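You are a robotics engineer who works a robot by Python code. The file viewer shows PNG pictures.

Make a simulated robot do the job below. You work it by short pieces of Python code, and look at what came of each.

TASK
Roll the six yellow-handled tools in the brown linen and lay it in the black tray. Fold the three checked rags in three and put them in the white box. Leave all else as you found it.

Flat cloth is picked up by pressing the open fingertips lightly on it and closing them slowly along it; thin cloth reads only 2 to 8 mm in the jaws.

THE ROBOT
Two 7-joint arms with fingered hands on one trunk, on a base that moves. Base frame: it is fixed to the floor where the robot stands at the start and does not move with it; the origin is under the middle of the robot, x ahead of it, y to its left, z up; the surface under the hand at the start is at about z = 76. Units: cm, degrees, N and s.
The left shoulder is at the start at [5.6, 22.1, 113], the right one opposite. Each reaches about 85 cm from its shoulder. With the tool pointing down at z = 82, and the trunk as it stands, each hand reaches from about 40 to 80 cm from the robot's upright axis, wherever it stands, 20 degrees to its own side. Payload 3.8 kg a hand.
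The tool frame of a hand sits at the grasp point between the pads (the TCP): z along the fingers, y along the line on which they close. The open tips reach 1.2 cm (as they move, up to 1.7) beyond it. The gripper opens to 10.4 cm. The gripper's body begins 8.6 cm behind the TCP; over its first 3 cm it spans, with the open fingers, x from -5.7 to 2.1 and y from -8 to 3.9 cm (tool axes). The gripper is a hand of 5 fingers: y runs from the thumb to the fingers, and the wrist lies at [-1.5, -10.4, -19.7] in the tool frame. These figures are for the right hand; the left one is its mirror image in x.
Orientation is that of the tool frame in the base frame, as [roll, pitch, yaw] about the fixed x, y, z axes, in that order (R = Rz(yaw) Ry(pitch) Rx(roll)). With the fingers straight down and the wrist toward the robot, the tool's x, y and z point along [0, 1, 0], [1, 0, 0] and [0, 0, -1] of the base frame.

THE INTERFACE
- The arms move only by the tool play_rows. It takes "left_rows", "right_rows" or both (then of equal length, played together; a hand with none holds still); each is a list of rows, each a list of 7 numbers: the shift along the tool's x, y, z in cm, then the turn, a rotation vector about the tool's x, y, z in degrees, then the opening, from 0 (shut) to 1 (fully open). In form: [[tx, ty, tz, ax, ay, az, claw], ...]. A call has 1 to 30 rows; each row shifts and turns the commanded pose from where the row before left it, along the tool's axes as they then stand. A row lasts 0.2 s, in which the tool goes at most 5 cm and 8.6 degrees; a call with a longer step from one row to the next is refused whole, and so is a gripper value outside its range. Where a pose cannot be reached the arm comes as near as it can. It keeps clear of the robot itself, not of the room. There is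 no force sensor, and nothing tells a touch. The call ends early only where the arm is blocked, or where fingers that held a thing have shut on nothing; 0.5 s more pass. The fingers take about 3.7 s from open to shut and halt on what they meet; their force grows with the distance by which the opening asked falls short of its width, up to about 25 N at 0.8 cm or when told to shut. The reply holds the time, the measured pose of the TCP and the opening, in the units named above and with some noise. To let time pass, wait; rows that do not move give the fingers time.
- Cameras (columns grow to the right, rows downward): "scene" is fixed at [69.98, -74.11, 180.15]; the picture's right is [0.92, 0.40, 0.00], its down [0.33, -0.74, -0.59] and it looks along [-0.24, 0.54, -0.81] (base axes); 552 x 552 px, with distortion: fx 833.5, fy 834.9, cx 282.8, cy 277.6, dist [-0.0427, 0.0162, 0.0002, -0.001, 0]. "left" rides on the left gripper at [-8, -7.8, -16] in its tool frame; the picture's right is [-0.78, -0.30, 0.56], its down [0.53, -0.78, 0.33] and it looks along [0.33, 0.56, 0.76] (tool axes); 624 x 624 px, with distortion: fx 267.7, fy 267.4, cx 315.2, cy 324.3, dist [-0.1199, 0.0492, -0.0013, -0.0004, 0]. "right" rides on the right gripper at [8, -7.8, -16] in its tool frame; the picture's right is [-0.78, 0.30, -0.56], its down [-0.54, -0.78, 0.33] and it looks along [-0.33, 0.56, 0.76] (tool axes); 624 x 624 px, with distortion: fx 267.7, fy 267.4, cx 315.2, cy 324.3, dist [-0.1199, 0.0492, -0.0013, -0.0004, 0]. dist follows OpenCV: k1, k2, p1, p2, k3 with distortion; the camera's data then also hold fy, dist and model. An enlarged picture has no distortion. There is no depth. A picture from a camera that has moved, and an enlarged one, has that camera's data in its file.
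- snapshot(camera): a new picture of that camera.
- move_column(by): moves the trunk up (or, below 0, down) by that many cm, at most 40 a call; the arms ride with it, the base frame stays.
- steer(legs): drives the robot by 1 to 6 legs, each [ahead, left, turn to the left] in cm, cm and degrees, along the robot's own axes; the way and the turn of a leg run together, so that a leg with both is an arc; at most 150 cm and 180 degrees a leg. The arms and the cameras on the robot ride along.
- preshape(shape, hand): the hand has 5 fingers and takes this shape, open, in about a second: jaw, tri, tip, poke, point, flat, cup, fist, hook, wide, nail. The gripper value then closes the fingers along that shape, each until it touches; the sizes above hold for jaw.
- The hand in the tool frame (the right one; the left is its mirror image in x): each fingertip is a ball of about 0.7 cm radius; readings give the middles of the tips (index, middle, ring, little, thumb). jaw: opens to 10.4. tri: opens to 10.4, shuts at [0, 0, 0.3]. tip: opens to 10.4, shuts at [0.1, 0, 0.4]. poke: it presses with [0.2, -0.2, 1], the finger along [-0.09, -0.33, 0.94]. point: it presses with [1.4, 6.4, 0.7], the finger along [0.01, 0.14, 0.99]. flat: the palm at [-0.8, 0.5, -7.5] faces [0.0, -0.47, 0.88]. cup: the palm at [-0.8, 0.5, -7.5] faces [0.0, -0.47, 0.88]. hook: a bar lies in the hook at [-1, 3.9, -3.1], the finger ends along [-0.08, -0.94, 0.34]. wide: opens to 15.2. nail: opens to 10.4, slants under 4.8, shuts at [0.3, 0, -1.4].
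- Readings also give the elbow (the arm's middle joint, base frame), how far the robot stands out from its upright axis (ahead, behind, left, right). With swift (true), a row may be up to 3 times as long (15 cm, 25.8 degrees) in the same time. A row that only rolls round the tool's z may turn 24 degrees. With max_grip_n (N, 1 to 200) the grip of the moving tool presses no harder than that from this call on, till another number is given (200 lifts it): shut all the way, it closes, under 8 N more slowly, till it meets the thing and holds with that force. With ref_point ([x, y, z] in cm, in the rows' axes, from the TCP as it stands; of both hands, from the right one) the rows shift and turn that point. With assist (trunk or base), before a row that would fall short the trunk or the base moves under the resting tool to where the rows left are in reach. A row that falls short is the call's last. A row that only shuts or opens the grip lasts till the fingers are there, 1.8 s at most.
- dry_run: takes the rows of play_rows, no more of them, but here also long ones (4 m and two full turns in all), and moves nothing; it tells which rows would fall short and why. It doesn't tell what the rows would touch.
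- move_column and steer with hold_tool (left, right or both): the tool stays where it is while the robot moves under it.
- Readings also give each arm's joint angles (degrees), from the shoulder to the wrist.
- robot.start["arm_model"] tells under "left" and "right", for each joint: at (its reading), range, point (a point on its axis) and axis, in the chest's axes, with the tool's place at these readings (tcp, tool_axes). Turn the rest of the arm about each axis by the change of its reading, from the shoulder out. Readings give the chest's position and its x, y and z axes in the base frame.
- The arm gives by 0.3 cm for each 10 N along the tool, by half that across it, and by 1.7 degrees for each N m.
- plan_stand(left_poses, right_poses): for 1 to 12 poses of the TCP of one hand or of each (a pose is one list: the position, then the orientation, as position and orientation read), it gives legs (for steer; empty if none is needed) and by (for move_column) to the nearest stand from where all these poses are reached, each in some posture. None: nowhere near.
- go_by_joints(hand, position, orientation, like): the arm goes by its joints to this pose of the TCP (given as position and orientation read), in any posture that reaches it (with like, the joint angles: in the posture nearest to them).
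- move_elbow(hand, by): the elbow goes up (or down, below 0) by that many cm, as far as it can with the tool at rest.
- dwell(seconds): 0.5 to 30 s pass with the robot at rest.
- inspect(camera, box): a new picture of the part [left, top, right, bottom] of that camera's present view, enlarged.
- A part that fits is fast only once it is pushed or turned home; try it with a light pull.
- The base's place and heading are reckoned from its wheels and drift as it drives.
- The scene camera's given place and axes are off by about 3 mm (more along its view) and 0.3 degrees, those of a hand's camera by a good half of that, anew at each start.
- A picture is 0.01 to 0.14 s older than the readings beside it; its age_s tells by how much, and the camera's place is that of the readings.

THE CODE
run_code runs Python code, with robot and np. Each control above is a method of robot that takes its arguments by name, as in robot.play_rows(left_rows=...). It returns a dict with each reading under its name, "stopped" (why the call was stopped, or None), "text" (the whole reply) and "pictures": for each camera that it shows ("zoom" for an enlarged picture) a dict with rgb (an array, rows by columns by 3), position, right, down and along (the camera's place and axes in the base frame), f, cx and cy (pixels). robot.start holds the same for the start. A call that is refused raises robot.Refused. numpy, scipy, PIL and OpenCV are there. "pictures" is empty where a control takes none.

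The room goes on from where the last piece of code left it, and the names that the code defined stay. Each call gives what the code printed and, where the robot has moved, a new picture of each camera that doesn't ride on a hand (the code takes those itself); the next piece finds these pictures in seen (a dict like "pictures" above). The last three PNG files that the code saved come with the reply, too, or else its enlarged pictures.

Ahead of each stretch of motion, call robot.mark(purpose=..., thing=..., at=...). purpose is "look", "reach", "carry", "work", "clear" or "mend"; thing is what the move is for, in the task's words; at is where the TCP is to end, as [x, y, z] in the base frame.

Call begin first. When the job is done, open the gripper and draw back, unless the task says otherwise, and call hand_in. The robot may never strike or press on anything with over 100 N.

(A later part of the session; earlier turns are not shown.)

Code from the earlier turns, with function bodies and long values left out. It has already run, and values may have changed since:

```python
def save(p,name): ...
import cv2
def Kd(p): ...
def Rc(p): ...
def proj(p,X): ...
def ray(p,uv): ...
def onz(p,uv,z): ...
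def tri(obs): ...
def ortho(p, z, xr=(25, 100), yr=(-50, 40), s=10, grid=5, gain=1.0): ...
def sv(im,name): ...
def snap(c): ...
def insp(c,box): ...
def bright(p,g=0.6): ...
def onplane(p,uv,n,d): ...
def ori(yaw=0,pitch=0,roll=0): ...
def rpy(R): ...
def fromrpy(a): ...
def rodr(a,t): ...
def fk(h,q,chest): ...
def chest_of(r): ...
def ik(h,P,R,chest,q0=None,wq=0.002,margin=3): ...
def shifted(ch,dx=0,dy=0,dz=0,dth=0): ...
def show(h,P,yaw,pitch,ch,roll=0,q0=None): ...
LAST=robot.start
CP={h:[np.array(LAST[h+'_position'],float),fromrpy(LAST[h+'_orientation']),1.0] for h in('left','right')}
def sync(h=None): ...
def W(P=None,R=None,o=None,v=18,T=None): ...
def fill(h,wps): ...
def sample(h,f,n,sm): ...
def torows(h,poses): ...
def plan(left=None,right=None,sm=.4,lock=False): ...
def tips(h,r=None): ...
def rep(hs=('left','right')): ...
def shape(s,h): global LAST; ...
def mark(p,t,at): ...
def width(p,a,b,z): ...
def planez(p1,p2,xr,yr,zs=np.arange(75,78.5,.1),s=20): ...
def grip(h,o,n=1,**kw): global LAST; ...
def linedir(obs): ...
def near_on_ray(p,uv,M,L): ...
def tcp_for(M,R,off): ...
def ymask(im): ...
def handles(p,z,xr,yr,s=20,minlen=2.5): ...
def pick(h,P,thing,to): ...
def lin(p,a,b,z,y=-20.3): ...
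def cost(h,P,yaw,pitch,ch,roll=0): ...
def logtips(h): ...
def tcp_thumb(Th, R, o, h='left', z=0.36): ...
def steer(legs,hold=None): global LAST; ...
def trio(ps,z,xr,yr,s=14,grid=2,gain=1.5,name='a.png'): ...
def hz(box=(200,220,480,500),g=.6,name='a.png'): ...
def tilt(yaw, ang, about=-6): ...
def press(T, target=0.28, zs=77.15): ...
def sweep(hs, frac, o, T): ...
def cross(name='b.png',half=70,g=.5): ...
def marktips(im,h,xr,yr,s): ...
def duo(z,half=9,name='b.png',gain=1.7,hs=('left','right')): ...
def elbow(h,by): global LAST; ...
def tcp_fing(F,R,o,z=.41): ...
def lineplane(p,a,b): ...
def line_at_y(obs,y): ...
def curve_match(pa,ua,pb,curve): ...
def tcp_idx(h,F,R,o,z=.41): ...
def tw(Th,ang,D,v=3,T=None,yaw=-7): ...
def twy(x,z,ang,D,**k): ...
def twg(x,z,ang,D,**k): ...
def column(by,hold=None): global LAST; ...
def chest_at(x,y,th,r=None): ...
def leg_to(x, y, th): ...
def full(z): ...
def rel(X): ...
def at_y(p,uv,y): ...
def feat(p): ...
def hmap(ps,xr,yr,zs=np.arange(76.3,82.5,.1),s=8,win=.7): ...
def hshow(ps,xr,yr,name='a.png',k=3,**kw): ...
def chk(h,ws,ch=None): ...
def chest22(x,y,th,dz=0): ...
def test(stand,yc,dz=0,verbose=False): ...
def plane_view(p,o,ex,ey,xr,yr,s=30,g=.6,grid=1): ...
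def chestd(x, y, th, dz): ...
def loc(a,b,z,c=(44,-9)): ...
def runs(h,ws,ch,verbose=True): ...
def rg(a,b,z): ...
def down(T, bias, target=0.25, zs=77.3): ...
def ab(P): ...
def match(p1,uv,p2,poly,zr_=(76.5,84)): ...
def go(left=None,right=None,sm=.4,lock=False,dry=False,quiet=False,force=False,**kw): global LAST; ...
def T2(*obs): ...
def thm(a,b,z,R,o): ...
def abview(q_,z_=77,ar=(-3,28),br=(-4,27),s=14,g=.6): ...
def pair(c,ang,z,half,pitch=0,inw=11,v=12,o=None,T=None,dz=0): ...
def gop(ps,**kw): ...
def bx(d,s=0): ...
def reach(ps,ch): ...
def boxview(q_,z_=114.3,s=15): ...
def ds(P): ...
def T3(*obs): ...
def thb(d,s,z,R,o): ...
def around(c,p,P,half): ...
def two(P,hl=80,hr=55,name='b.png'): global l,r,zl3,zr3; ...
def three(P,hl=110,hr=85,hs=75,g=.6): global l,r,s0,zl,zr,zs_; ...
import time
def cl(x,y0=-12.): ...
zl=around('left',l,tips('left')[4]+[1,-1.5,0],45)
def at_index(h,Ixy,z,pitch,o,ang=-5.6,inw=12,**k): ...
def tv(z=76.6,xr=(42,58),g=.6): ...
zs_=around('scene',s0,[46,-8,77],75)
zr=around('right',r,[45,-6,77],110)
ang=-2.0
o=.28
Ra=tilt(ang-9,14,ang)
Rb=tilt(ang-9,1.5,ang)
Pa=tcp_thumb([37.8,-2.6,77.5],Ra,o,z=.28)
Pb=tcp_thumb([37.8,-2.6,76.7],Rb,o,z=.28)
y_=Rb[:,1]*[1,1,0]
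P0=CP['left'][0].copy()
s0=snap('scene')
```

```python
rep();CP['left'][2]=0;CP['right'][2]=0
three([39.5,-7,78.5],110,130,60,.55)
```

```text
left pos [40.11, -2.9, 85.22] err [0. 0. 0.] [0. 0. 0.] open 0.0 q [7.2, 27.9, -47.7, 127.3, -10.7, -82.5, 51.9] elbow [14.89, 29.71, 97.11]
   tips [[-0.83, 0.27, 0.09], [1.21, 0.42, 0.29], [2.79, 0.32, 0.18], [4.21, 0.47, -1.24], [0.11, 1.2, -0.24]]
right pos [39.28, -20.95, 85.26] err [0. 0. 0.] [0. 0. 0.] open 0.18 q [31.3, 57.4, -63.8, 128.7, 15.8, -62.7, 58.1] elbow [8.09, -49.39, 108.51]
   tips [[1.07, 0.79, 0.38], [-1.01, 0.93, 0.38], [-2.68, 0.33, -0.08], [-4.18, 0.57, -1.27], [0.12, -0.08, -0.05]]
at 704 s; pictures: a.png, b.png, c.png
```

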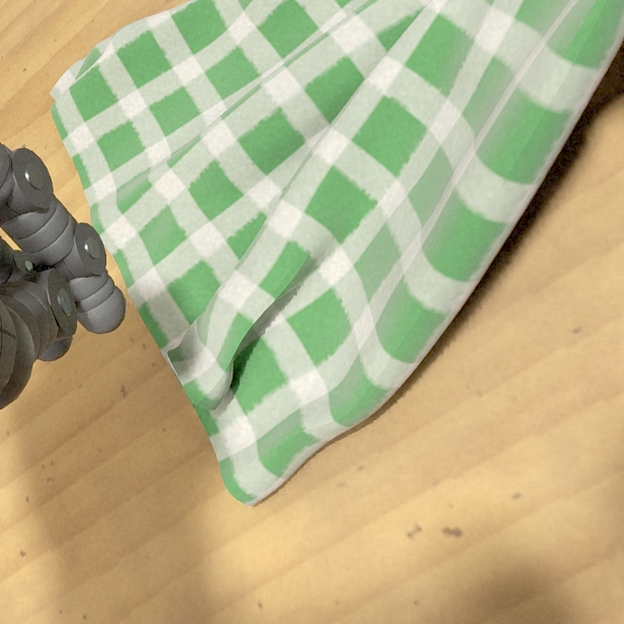

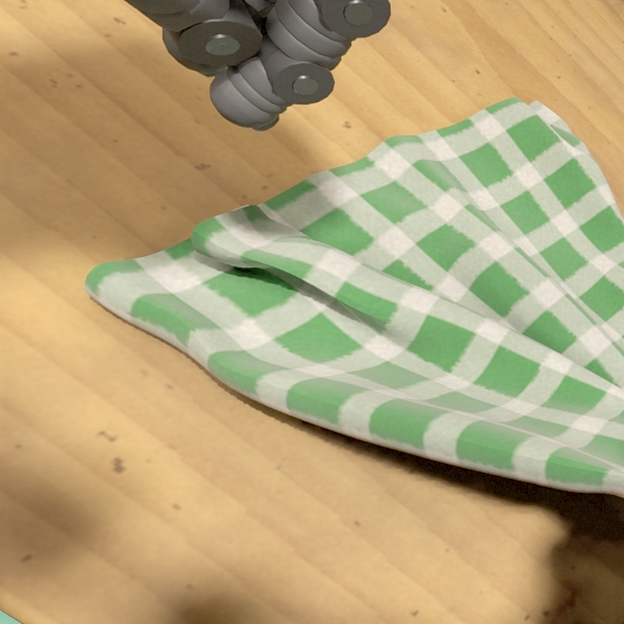

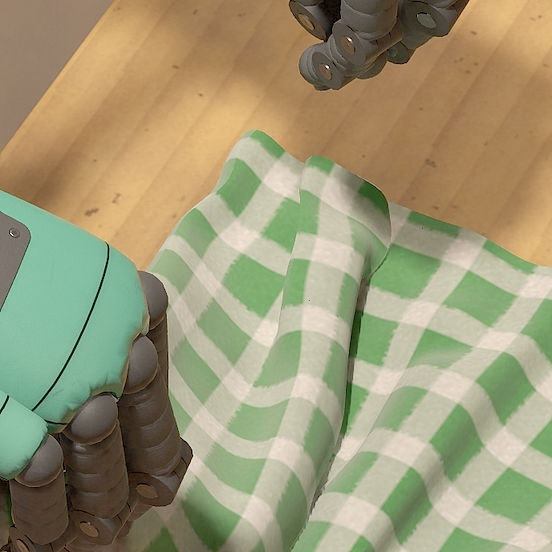

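```python
for a,b in [((262,500),(115,312)),((328,440),(205,363)),((386,398),(275,408)),((447,322),(352,437)),((522,220),(440,464))]:
    print(tri([(zl,a),(zr,b)]))
print('stripe3 crossings')
for a,b in [((236,438),(172,272)),((308,388),(243,330))]: print(tri([(zl,a),(zr,b)]))
print('pleat',tri([(zl,(215,408)),(zr,(195,245))]),'corner',tri([(zl,(166,350)),(zr,(250,205))]))
```

```text
(array([37.69, -0.28, 71.19]), [0.25, 0.25])
(array([37.6 , -4.08, 72.46]), [0.23, 0.23])
(array([37.96, -6.61, 71.09]), [0.29, 0.29])
(array([ 37.68, -10.08,  74.65]), [0.24, 0.24])
(array([ 37.35, -13.32,  78.76]), [0.21, 0.21])
stripe3 crossings
(array([38.89, -1.85, 74.95]), [0.25, 0.25])
(array([38.14, -5.31, 76.43]), [0.2, 0.2])
pleat (array([39.52, -2.3 , 76.7 ]), [0.22, 0.22]) corner (array([42.49, -1.76, 76.17]), [0.02, 0.02])
at 704 s; pictures: none, as the robot has not moved
```

```python
noseS=[(250,130),(235,145),(225,165),(215,190),(195,205),(175,230),(155,255)]
for a in [(250,503),(290,470),(328,440),(360,422),(386,398),(415,365),(447,322)]:
    print(a,[np.round(x,1) for x in match(zl,a,zs_,noseS,(76,84))])
print('stripe3',tri([(zl,(236,438)),(zs_,(285,178))]),tri([(zl,(308,388)),(zs_,(245,237))]))
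print('pleat nose',tri([(zl,(215,408)),(zs_,(308,158))]),'corner',tri([(zl,(166,350)),(zs_,(388,200))]))
```

```text
(250, 503) [array([35.8, -2. , 78. ]), np.float64(0.2)]
(290, 470) [array([35.8, -3.6, 78. ]), np.float64(0.3)]
(328, 440) [array([35.8, -5.2, 78.4]), np.float64(0.1)]
(360, 422) [array([35.6, -6.2, 78.5]), np.float64(0.4)]
(386, 398) [array([35.6, -7.3, 78.8]), np.float64(0.1)]
(415, 365) [array([35.7, -8.5, 79.4]), np.float64(2.3)]
(447, 322) [array([35.7, -9.9, 80.7]), np.float64(23.2)]
stripe3 (array([37.72, -2.6 , 77.6 ]), [0.02, 0.02]) (array([37.53, -5.49, 77.71]), [0.04, 0.04])
pleat nose (array([38.48, -2.78, 79.08]), [0.24, 0.24]) corner (array([41.43, -2.39, 78.13]), [0.02, 0.02])
at 704 s; pictures: none, as the robot has not moved
```

```python
mark('mend','green rag',[37.5,-4.8,77.4])
o=.29;Ra=tilt(-10,14,-1);Rb=tilt(-10,2,-1)
P1=tcp_thumb([33.7,-4.0,80.0],Ra,o,z=.28);P2=tcp_thumb([33.5,-4.3,77.35],Ra,o,z=.28);P3=tcp_thumb([34.5,-4.5,77.1],Rb,o,z=.28)
go(left=[W(P1,Ra,o,T=1.2),W(P2,v=5),W(P3,Rb,T=.8),W([P3[0],P3[1],76.95],v=2)],sm=.15)
print(round(LAST['left_position'][2]-CP['left'][0][2]-.2,2),tips('left').round(2))
three([37,-6,77.5],55,90,40,.55)
```

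```text
t 707.4
left pos [36.62, -4.97, 77.43] err [-0.04 -0.09  0.48] [-0.3  0.1  0.2] open 3.06 q [2.9, 24.7, -53.6, 116.7, -18.9, -75.0, 59.7] elbow [12.41, 28.4, 96.19]
   tips [[-0.58, 2.14, 0.47], [1.1, 2.21, 0.33], [2.81, 2.06, 0.16], [4.3, 2.49, -1.13], [0.09, -2.43, 0.27]]
0.28 [[38.64 -5.91 77.03]
 [38.99 -4.26 77.17]
 [39.13 -2.55 77.34]
 [39.77 -1.15 78.64]
 [34.25 -4.47 77.08]]
at 707 s; pictures: scene, a.png, b.png, c.png
```

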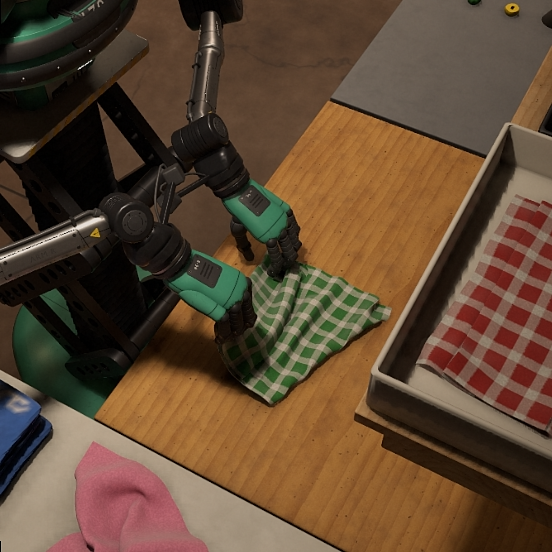

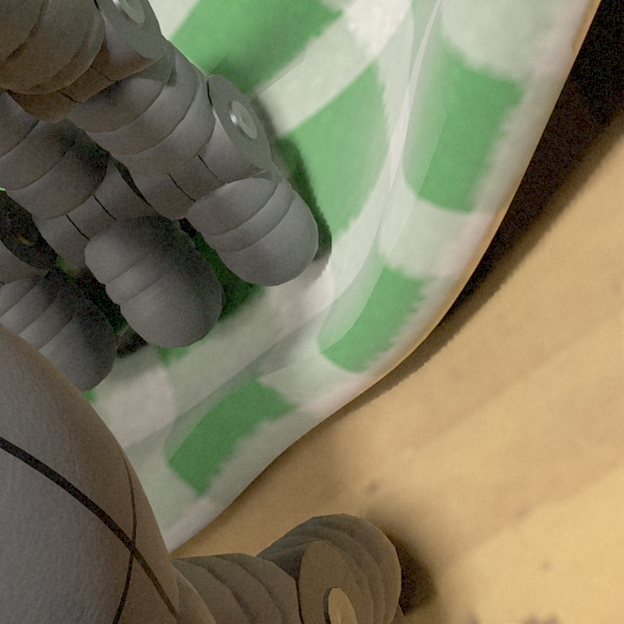

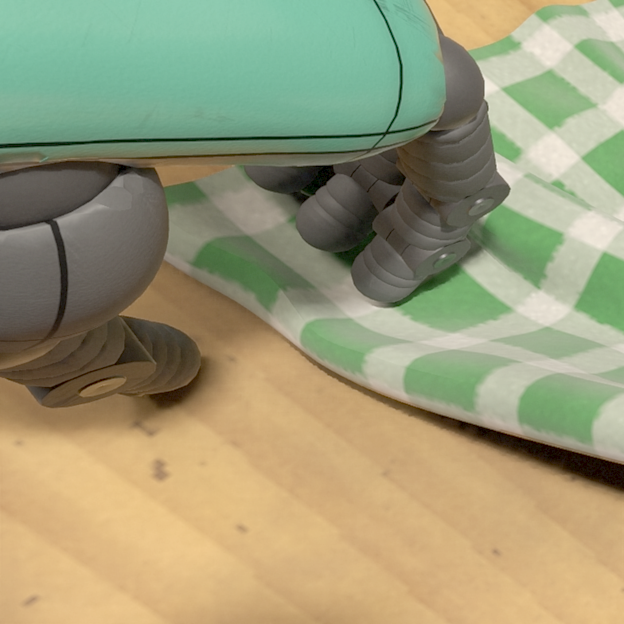

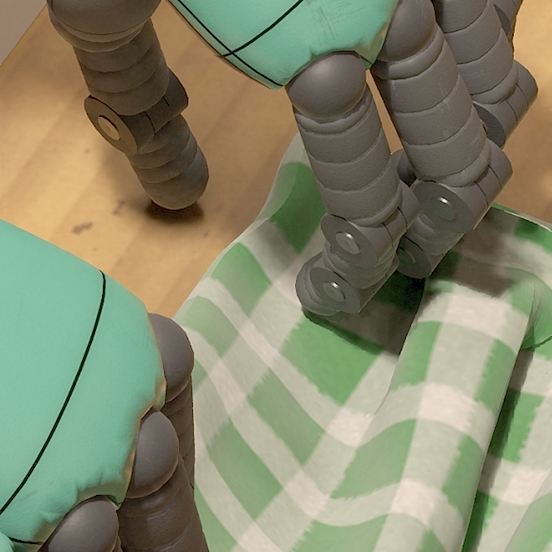

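```python
mark('work','green rag',[38,-5.1,77.4])
Rc=tilt(-8,4,-1);y_=Rc[:,1]*[1,1,0];P0=CP['left'][0].copy()
go(left=[W(P0+[0,-.1,-.1]+y_*.6,Rc,o=.19,T=1.0)],sm=0);print(tips('left').round(2))
three([37.5,-5.5,77.5],40,70,30,.55)
```

```text
t 709.0
left pos [37.28, -5.15, 77.27] err [ 0.02 -0.08  0.42] [-0.1 -0.2 -0. ] open 1.62 q [2.7, 23.6, -54.1, 115.2, -22.9, -74.6, 62.0] elbow [12.2, 27.9, 95.99]
   tips [[-0.64, 1.13, 0.16], [1.1, 1.36, 0.27], [2.82, 0.99, 0.09], [4.39, 1.18, -1.19], [-0.12, -0.87, 0.05]]
[[38.32 -5.94 77.19]
 [38.8  -4.25 77.11]
 [38.66 -2.5  77.27]
 [38.97 -0.96 78.57]
 [36.41 -5.15 77.16]]
Traceback (most recent call last):
  File "code287", line 4, in <module>
    three([37.5,-5.5,77.5],40,70,30,.55)
    ~~~~~^^^^^^^^^^^^^^^^^^^^^^^^^^^^^^^
  File "code223", line 4, in three
    zl=around('left',l,P,hl);zr=around('right',r,P,hr);zs_=around('scene',s0,P,hs)
  File "code211", line 3, in around
    u=proj(p,[P])[0];n=np.shape(p['rgb'])[0];u=np.clip(u,half,n-half)
      ~~~~^^^^^^^
  File "code2", line 13, in proj
    c=(X-np.array(p['position']))@Rc(p).T
                                  ~~^^^
TypeError: 'numpy.ndarray' object is not callable
at 709 s; pictures: scene
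```

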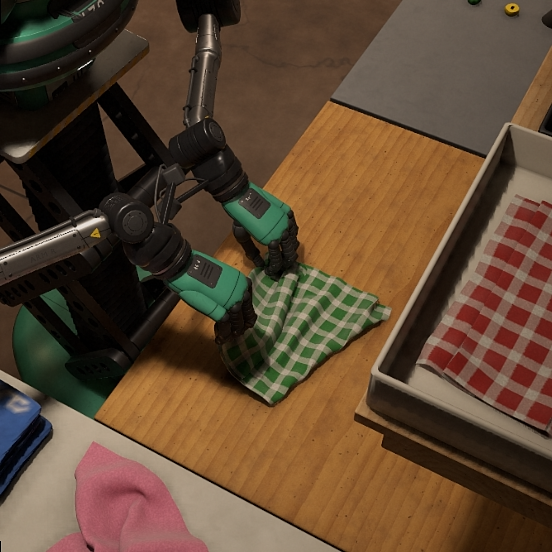

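```python
Rpin=Rc
def Rc(p): return np.array([p['right'],p['down'],p['along']],float)
three([37.5,-5.5,77.5],40,70,30,.55)
```

```text
at 709 s; pictures: a.png, b.png, c.png
```

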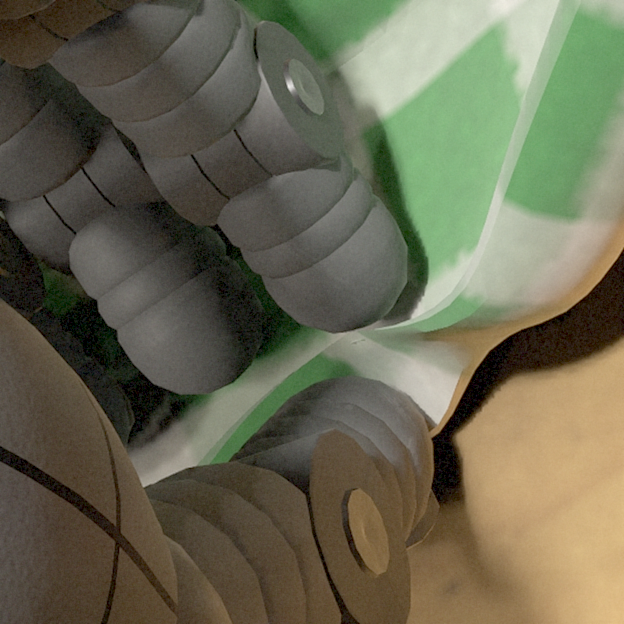

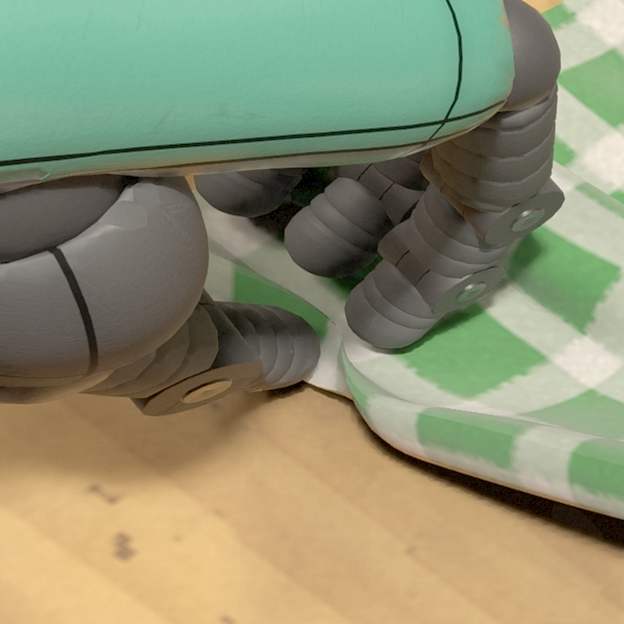

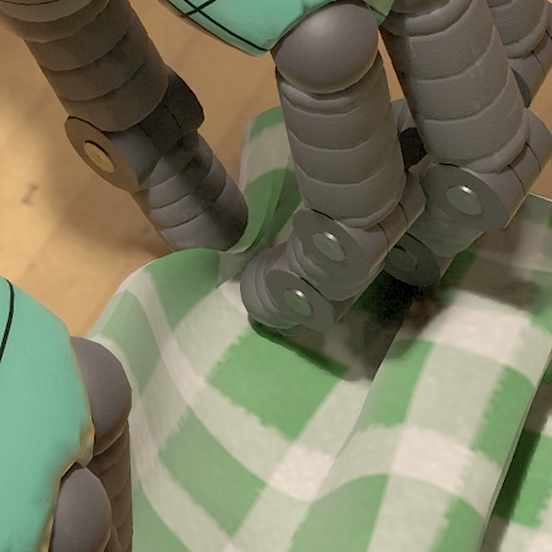

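```python
mark('mend','green rag',[39,-5.2,78.2])
o=.24;Ra=tilt(-10,24,-1)
T_=lambda x,y,z:tcp_thumb([x,y,z-.2],Ra,o,z=.28)
go(left=[W(T_(34.3,-5.4,77.35),Ra,o,T=1.2),W(T_(34.3,-7.3,77.15),v=4),W(T_(36.9,-7.2,77.1),v=3.5),W(T_(37.2,-5.2,77.4),v=3)],sm=.2);print(tips('left').round(2))
three([37.5,-5.5,78],50,80,40,.55)
```

```text
t 712.6
left pos [38.82, -5.59, 78.28] err [-0.02 -0.06  0.04] [-0.2  0.1 -0.1] open 2.37 q [0.6, 25.5, -60.5, 111.8, -49.0, -66.9, 74.9] elbow [11.11, 28.81, 96.3]
   tips [[-0.55, 1.87, 0.36], [1.12, 1.95, 0.42], [2.76, 1.94, 0.05], [4.24, 2.12, -1.23], [0.02, -2.1, 0.35]]
[[40.56 -6.46 78.67]
 [40.93 -4.83 78.74]
 [41.03 -3.2  79.18]
 [40.91 -1.76 80.51]
 [37.08 -5.21 77.12]]
at 713 s; pictures: scene, a.png, b.png, c.png
```

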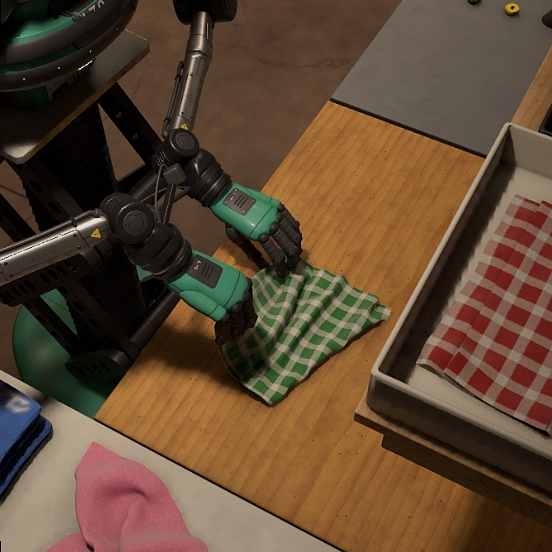

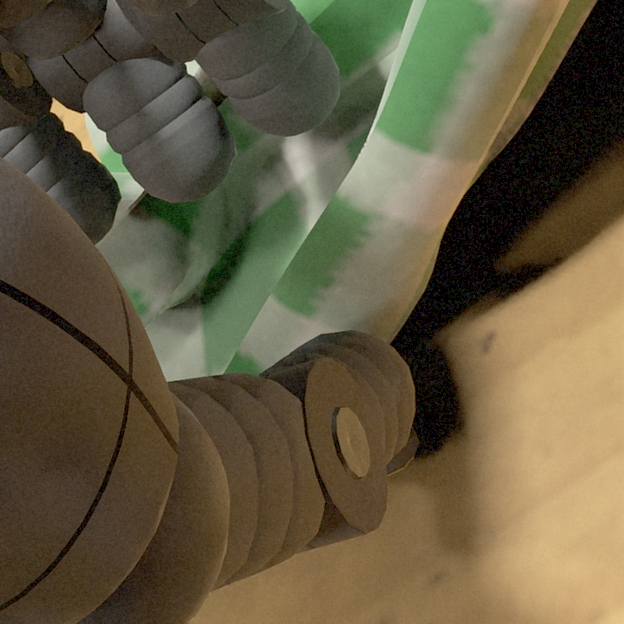

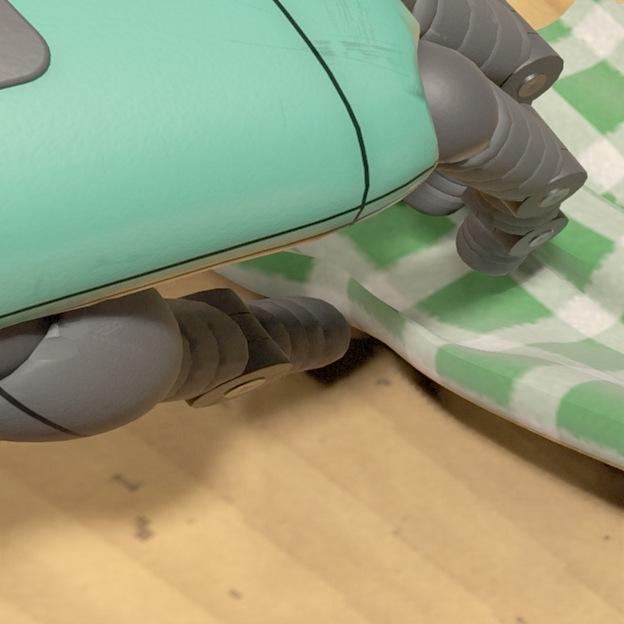

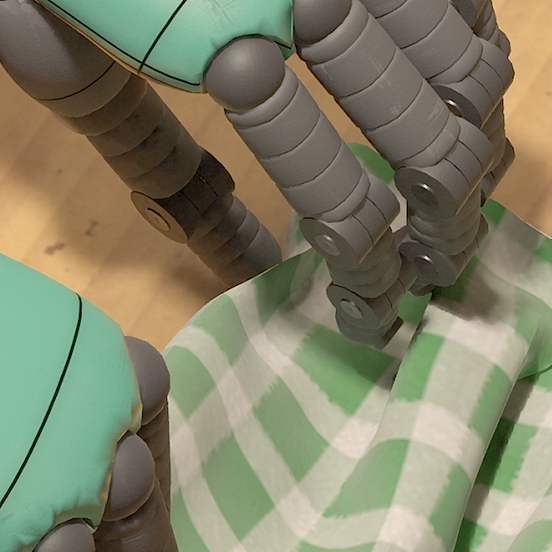

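```python
mark('work','green rag',[38,-5.4,77.4])
Rb=tilt(-10,-1,-1);P1=tcp_thumb([37.1,-5.15,76.75],Rb,.25,z=.28)
go(left=[W([P1[0],P1[1],76.93],Rb,.25,T=1.2)],sm=0);print(round(LAST['left_position'][2]-CP['left'][0][2]-.2,2),tips('left').round(2))
three([38,-5.5,78],45,70,35,.55)
```

```text
t 714.3
left pos [39.19, -5.57, 77.48] err [ 0.12 -0.07  0.55] [-0.4 -0.3 -0.1] open 2.79 q [7.1, 22.5, -51.4, 112.9, -12.5, -75.4, 56.3] elbow [14.3, 27.1, 96.1]
   tips [[-0.55, 1.87, 0.36], [1.17, 1.95, 0.33], [2.76, 2.05, 0.02], [4.29, 2.25, -1.24], [-0.06, -2.49, 0.28]]
0.35 [[40.93 -6.44 77.11]
 [41.31 -4.76 77.12]
 [41.69 -3.21 77.41]
 [42.17 -1.73 78.66]
 [36.72 -5.19 77.23]]
at 714 s; pictures: scene, a.png, b.png, c.png
```

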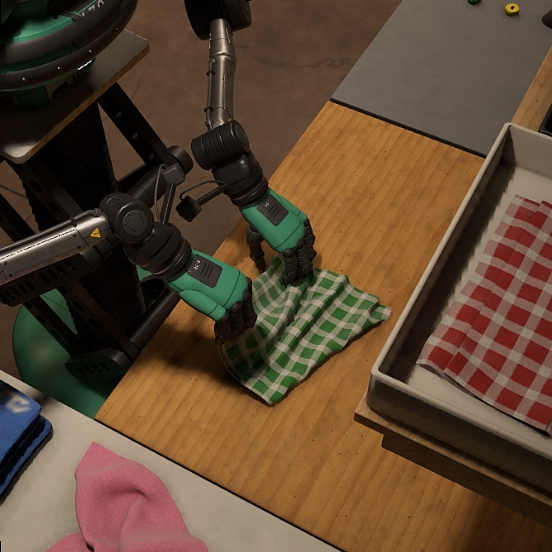

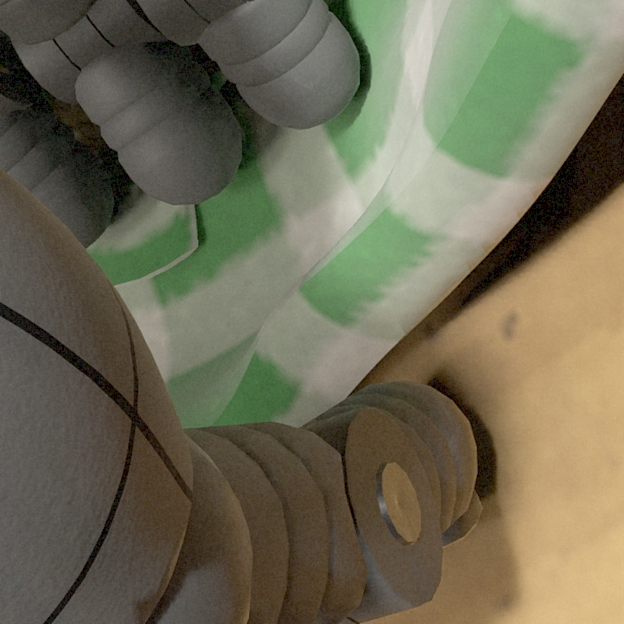

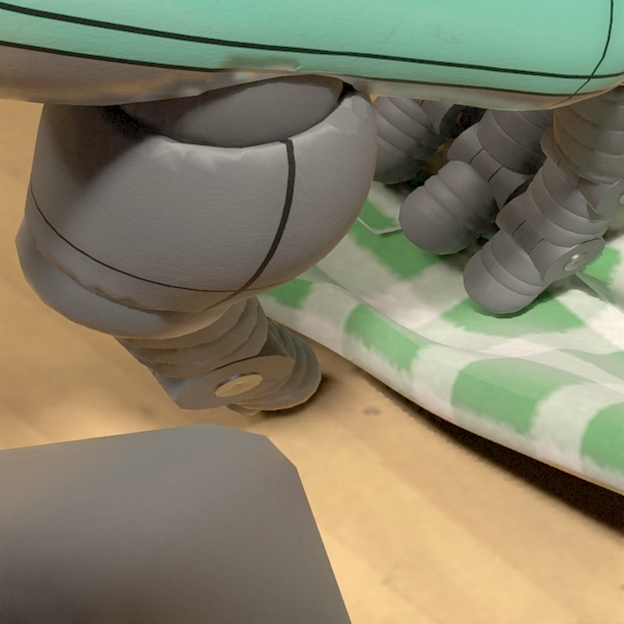

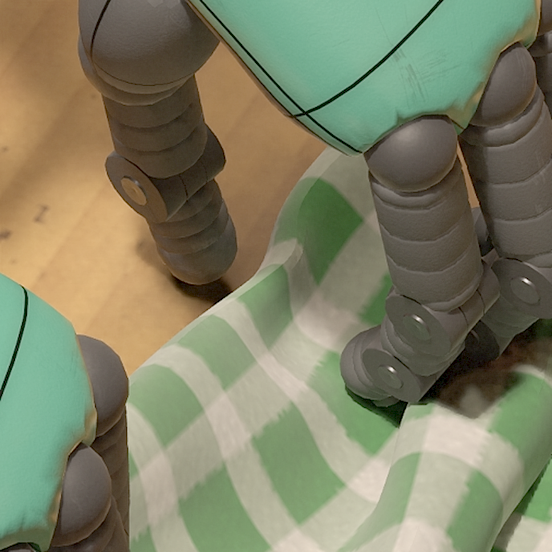

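```python
Rb2=tilt(-10,2.5,-1);y_=Rb2[:,1]*[1,1,0];P0=CP['left'][0].copy()
go(left=[W(P0+[0,0,-.08],Rb2,T=.3),W(P0+[0,0,-.16]-y_*.9,o=.13,T=1.2)],sm=0);print(round(LAST['left_position'][2]-CP['left'][0][2]-.2,2),tips('left').round(2))
three([38,-5.5,78],45,70,35,.55)
```

```text
t 716.5
left pos [38.34, -5.46, 77.31] err [ 0.15 -0.12  0.54] [-0.3 -0.3 -0.1] open 1.26 q [4.8, 23.5, -53.0, 114.2, -18.3, -73.7, 59.0] elbow [13.2, 27.7, 96.11]
   tips [[-0.58, 1.12, 0.28], [1.09, 1.18, 0.33], [2.76, 0.96, -0.05], [4.38, 0.98, -1.21], [-0.1, -0.78, 0.16]]
0.34 [[39.35 -6.23 77.08]
 [39.71 -4.6  77.04]
 [39.77 -2.91 77.41]
 [40.01 -1.31 78.57]
 [37.56 -5.42 77.11]]
at 717 s; pictures: scene, a.png, b.png, c.png
```

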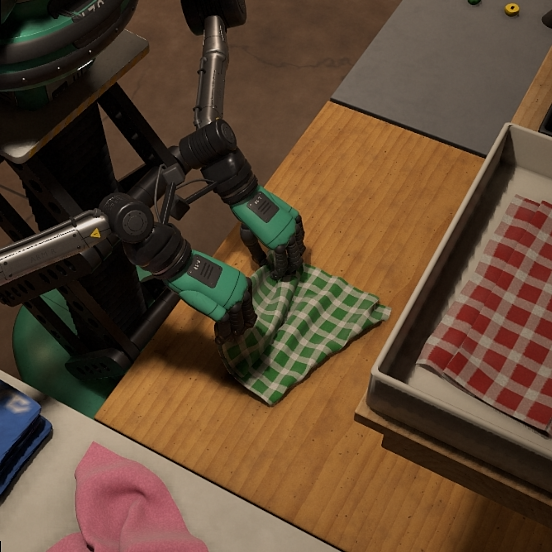

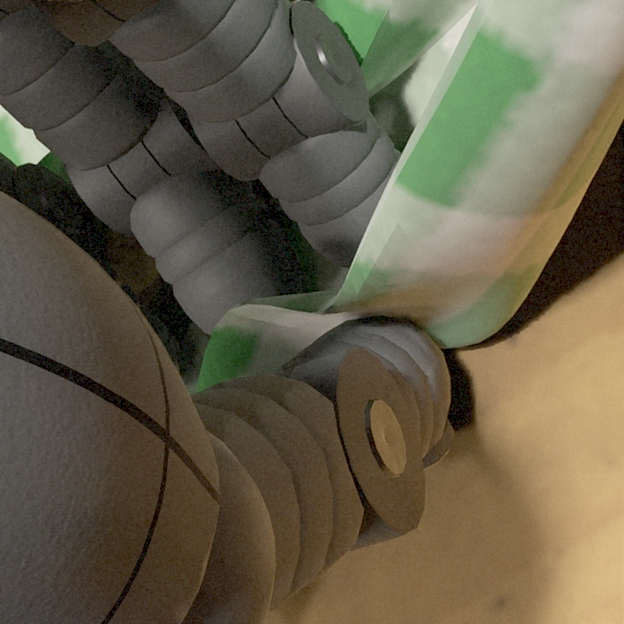

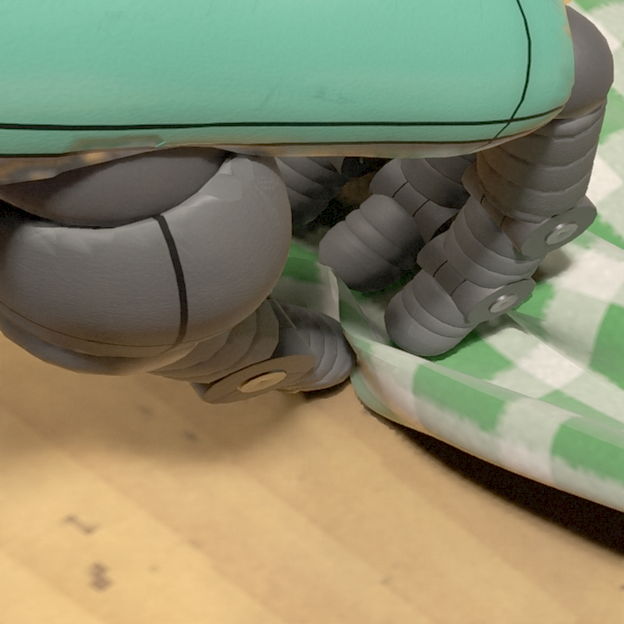

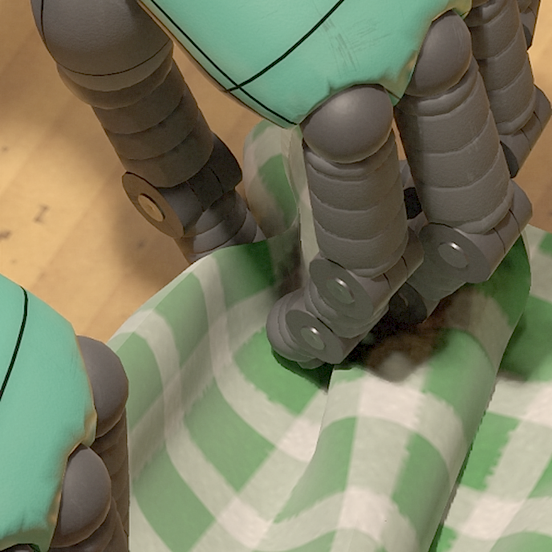

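```python
P0=CP['left'][0].copy()
go(left=[W(P0+[0,0,.1]-y_*.3+[0,-.15,0],o=0,T=.9)],sm=0);print(tips('left').round(2))
three([38,-5.5,78],40,70,30,.55)
```

```text
t 718.2
left pos [37.95, -5.61, 77.37] err [ 0.06 -0.17  0.5 ] [-0.4 -0.3 -0.1] open 0.51 q [4.4, 23.5, -53.3, 114.6, -18.7, -73.9, 59.2] elbow [12.99, 27.7, 96.08]
   tips [[-0.56, 0.94, 0.29], [0.99, 0.68, 0.21], [2.76, 0.46, -0.03], [4.32, 0.71, -1.19], [-0.1, -0.34, 0.07]]
[[38.79 -6.33 77.13]
 [38.8  -4.76 77.19]
 [38.88 -2.97 77.42]
 [39.35 -1.47 78.59]
 [37.6  -5.65 77.28]]
at 718 s; pictures: scene, a.png, b.png, c.png
```

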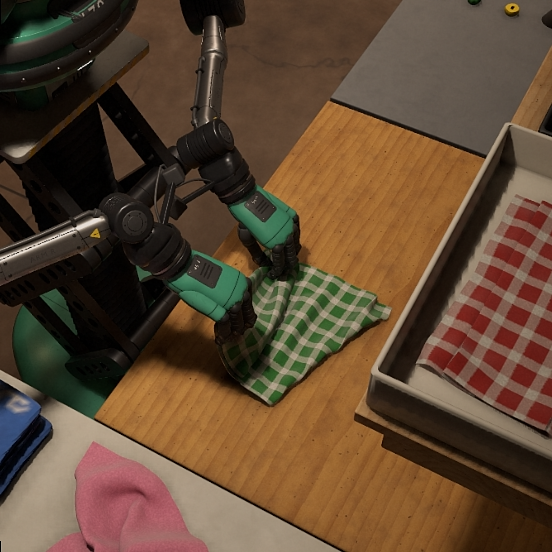

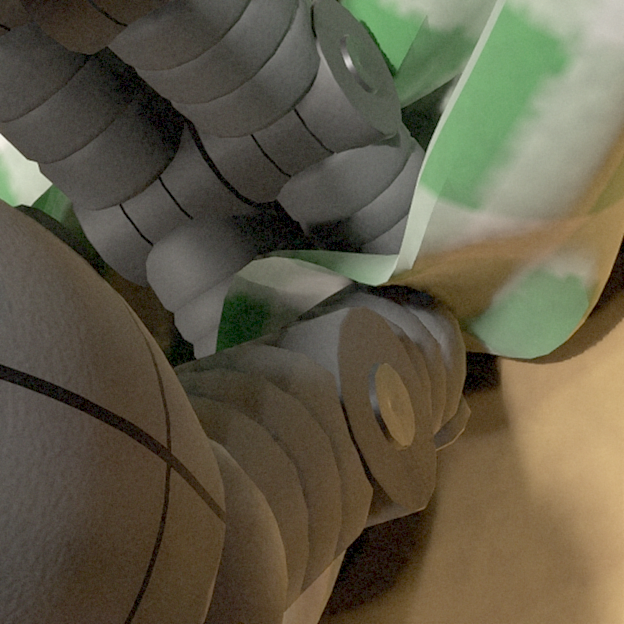

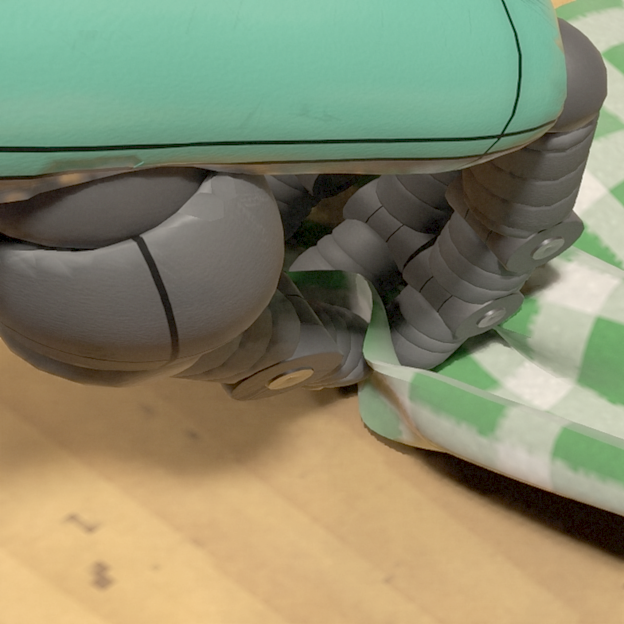

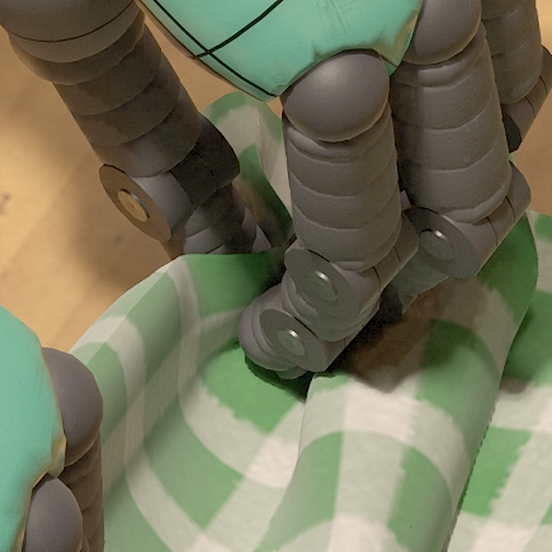

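```python
mark('carry','green rag',[45,-21,103])
p1=pair((39.3,-12.4),-2,86,8.5,2,13,6);p2=pair((42,-12.6),-3,94,8.5,6,13,9)
go(left=[W(CP['left'][0]+[.1,.2,2.2],v=3),p1[0],p2[0]],right=[W(T=.7),p1[1],p2[1]],lock=True,sm=.3)
a,b=hz((200,230,480,510))
s0=snap('scene');sv(bright(around('scene',s0,[44,-12,86],130),.55),'b.png')
```

```text
t 721.7
left pos [42.37, -4.13, 94.01] err [-0.07 -0.02  0.01] [-0.1  0.2  0.1] open 0.12 q [16.6, 23.8, -43.9, 132.8, -2.4, -93.3, 42.5] elbow [19.11, 27.22, 97.49]
   tips [[-1.14, 1.16, 0.52], [1.14, 0.17, 0.08], [2.83, 0.21, 0.01], [4.24, 0.5, -1.17], [-0.57, 0.07, -0.12]]
right pos [41.54, -21.12, 93.99] err [-0.02 -0.03 -0.01] [0.  0.2 0.4] open 0.18 q [39.2, 59.9, -57.5, 134.7, 27.9, -67.3, 51.4] elbow [9.52, -50.41, 111.11]
   tips [[1.07, 0.79, 0.38], [-1.01, 0.93, 0.38], [-2.68, 0.33, -0.08], [-4.18, 0.57, -1.27], [0.12, -0.08, -0.05]]
at 722 s; pictures: scene, a.png, b.png
```

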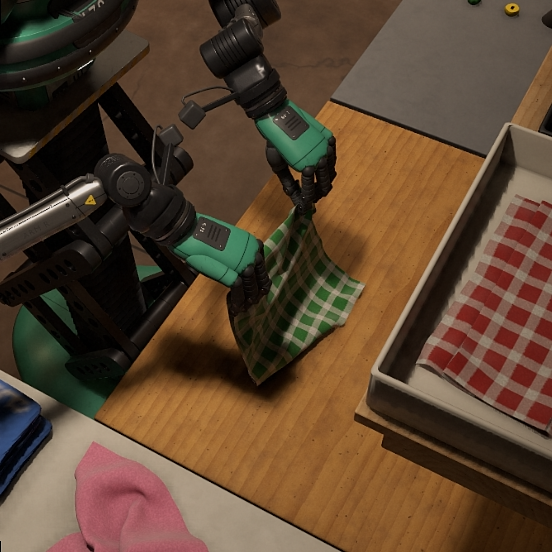

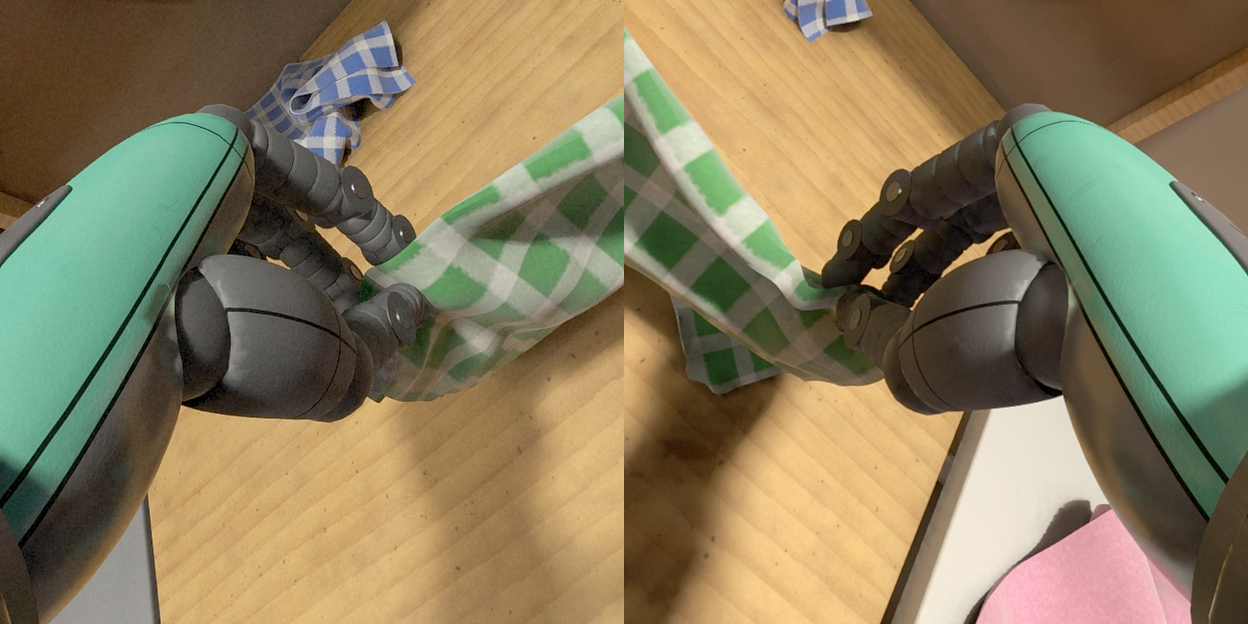

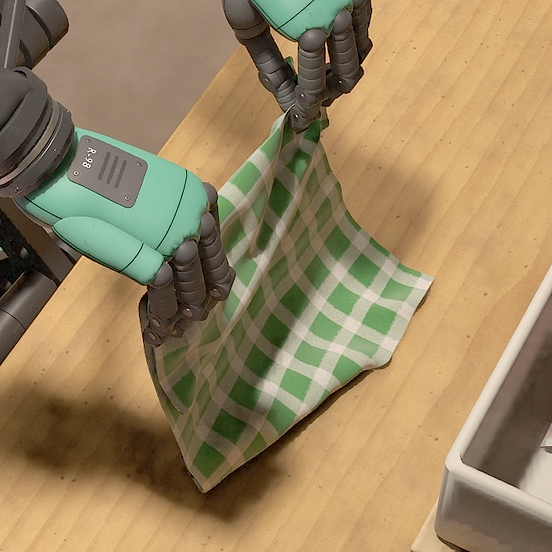

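```python
gop([pair((46,-14),-4,101,8.5,14,13,10),pair((50,-17),-5,108,8.5,24,13,10)])
time.sleep(1)
l=snap('left');r=snap('right');s0=snap('scene');sv(np.concatenate([bright(l),bright(r)],1),'a.png')
sv(bright(around('scene',s0,[50,-17,98],105),.45),'b.png')
```

```text
t 724.6
left pos [50.71, -8.57, 108.02] err [-0.03 -0.04  0.02] [-0.2 -0.   0.2] open 0.12 q [36.9, 14.5, -43.9, 126.8, -6.0, -94.7, 36.1] elbow [27.6, 21.18, 101.01]
   tips [[-1.14, 1.16, 0.52], [1.14, 0.17, 0.08], [2.83, 0.21, 0.01], [4.24, 0.5, -1.17], [-0.57, 0.07, -0.12]]
right pos [49.25, -25.51, 107.96] err [-0.01 -0.04 -0.04] [-0.1  0.   0.1] open 0.18 q [49.7, 63.3, -47.6, 133.9, 31.1, -64.1, 48.5] elbow [10.41, -51.69, 114.8]
   tips [[1.07, 0.79, 0.38], [-1.01, 0.93, 0.38], [-2.68, 0.33, -0.08], [-4.18, 0.57, -1.27], [0.12, -0.08, -0.05]]
at 725 s; pictures: scene, a.png, b.png
```

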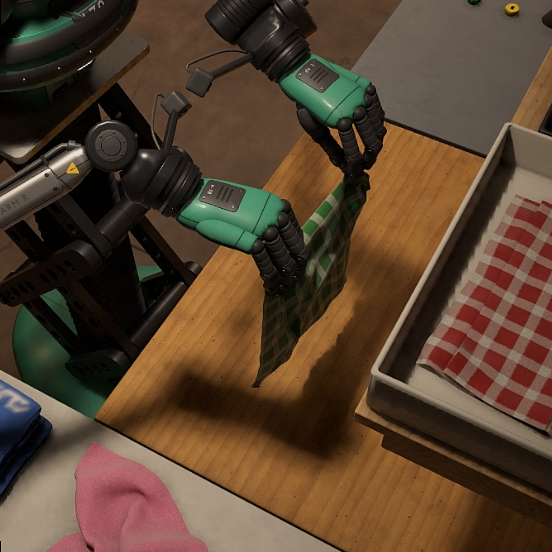

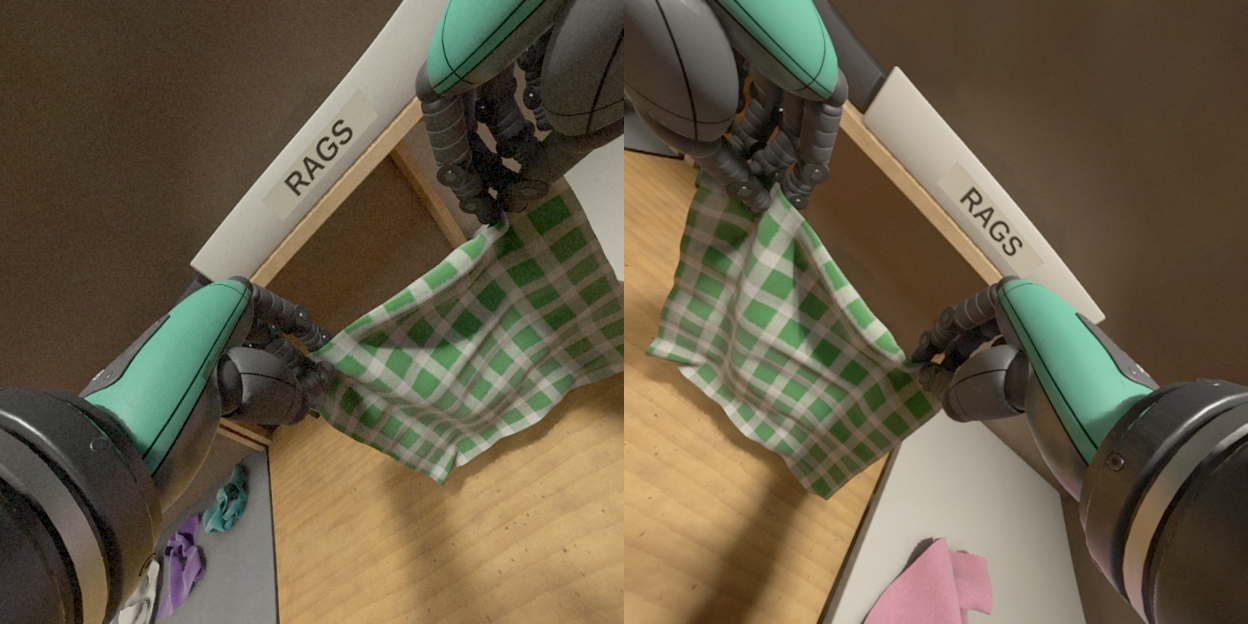

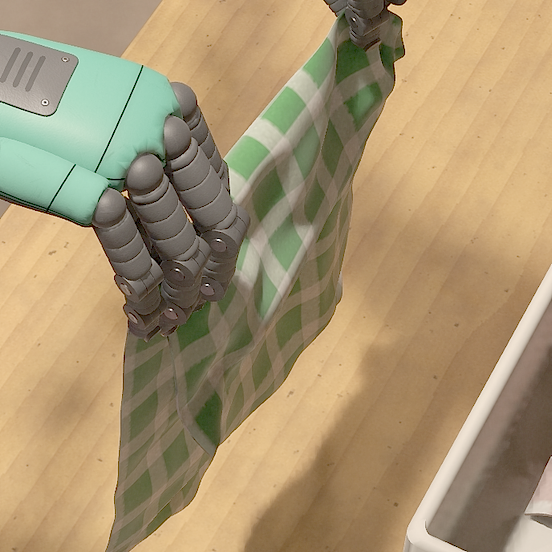

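```python
zs_=around('scene',s0,[50.5,-12,103],62);im=bright(zs_,.38).copy()
for P in ([51,-5,108],[51,-5,98.5],[50.5,-17,98.5],[49.3,-29,98.5],[51,-5,85],[50,-17,85]):
    u=proj(zs_,[P])[0].astype(int);cv2.circle(im,tuple(int(x) for x in u),3,(255,0,0) if P[2]>90 else (0,0,255),-1)
sv(im,'a.png')
zl=around('left',l,[50.5,-8,105],80);sv(bright(zl,.5),'b.png')
```

```text
at 725 s; pictures: a.png, b.png
```

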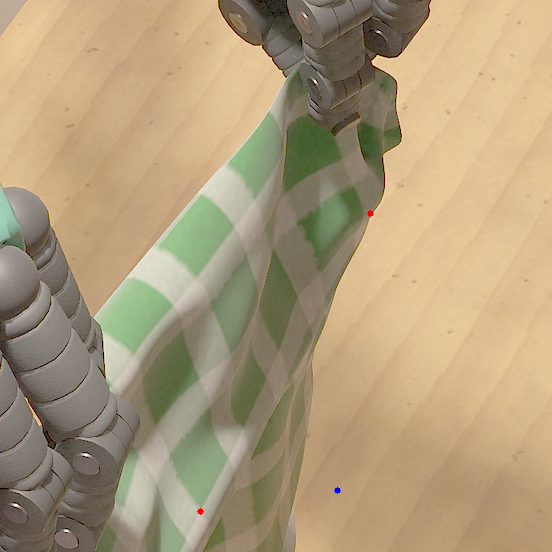

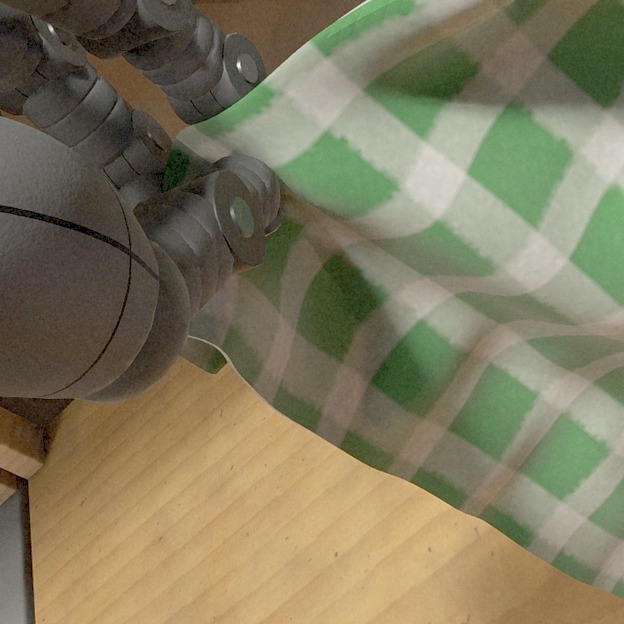

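```python
chU=chestd(3,-2.95,-9,0);chU=(chU[0]+[-.7,.35,0],chU[1]);print(chU[0])
zz=[(-8,136,36,16),(-2,139,38,12),(5,138.3,40,9),(9,137,41,8),(12.3,133.8,42,8),(16.3,129.6,43,8),(17.8,126.3,43,6),(15.8,123.5,38,6),(11.7,120.4,29,6),(7.5,117.8,19,5)]
ps=[pair(bx(d),-5,z,8.55,p_,13,v) for d,z,p_,v in zz]
reach(ps,chU)
```

```text
[ -0.56429619  -2.14634005 136.1       ]
left [(0.0, 105, -90), (0.0, 91, -81), (0.0, 74, -67), (0.0, 63, -58), (0.0, 52, -48), (0.0, 28, -32), (0.6, 11, -21), (0.0, 24, -30), (0.0, 44, -46), (0.0, 53, -59)]
right [(0.0, 115, -60), (0.0, 100, -57), (0.0, 83, -49), (0.0, 71, -42), (0.0, 61, -34), (0.0, 42, -23), (0.0, 29, -16), (0.0, 40, -23), (0.0, 54, -35), (0.0, 62, -47)]
at 725 s; pictures: none, as the robot has not moved
```

```python
mark('carry','green rag',[*bx(7.5,-8.5),118])
column(12)
zz=[(-9,133,34,16),(-3,139,38,12),(5,138.3,41,9),(9,137,43,8),(12.3,133.8,45,8),(16,129.8,48,8),(17.2,126.3,48,6),(15.6,123.5,41,6),(11.7,120.4,30,6),(7.5,117.8,19,5)]
ps=[pair(bx(d),-5,z,8.55,p_,13,v) for d,z,p_,v in zz]
S=gop(ps,dry=True)
```

```text
None [-43.1, 2.6] [0.25, -2.24, 136.15] [[0.9874, -0.1582, -0.0024], [0.1582, 0.9874, 0.0001], [0.0024, -0.0005, 1.0]] [53.0, 37.0, 36.0, 52.0]
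left pos [50.73, -8.54, 119.85] err [0. 0. 0.] [0. 0. 0.] open 0.12 q [25.8, 4.3, -36.3, 123.7, -13.4, -90.2, 24.2] elbow [22.41, 17.1, 110.8]
   tips [[-1.14, 1.16, 0.52], [1.14, 0.17, 0.08], [2.83, 0.21, 0.01], [4.24, 0.5, -1.17], [-0.57, 0.07, -0.12]]
right pos [49.25, -25.54, 119.91] err [0. 0. 0.] [0. 0. 0.] open 0.18 q [33.0, 51.9, -32.3, 130.4, 28.7, -68.5, 36.4] elbow [9.6, -48.39, 121.31]
   tips [[1.07, 0.79, 0.38], [-1.01, 0.93, 0.38], [-2.68, 0.33, -0.08], [-4.18, 0.57, -1.27], [0.12, -0.08, -0.05]]
39 rows; every row is in reach
at 728 s; pictures: scene
```

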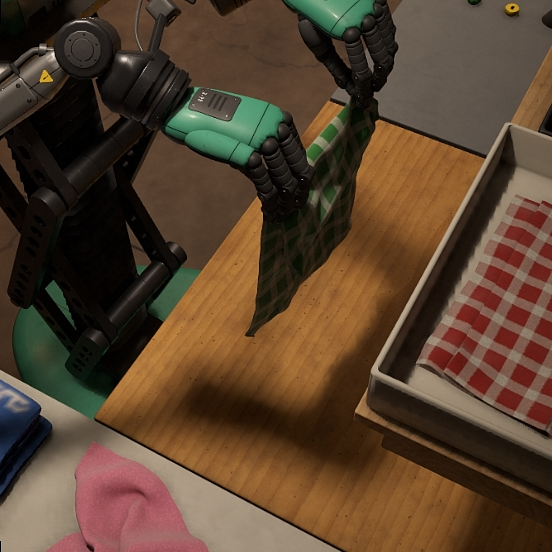

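```python
gop(ps[:4])
time.sleep(.5)
l=snap('left');r=snap('right');s0=snap('scene');sv(np.concatenate([bright(l),bright(r)],1),'a.png')
```

```text
t 732.0
left pos [74.08, -14.96, 137.13] err [-0.03 -0.11  0.13] [ 0.1  0.  -0.2] open 0.12 q [76.3, 5.4, -50.5, 67.8, 4.1, -58.6, 39.0] elbow [36.3, 14.9, 130.99]
   tips [[-1.23, 1.06, 0.51], [1.14, 0.17, 0.08], [2.83, 0.21, 0.01], [4.16, 0.42, -1.2], [-0.57, 0.07, -0.12]]
right pos [72.56, -31.87, 137.14] err [-0.06  0.02  0.14] [0.  0.1 0. ] open 0.18 q [67.9, 27.8, -35.6, 76.2, 33.3, -46.6, 9.3] elbow [24.02, -40.71, 128.3]
   tips [[1.07, 0.79, 0.38], [-1.01, 0.93, 0.38], [-2.68, 0.33, -0.08], [-4.18, 0.57, -1.27], [0.12, -0.08, -0.05]]
at 733 s; pictures: scene, a.png
```

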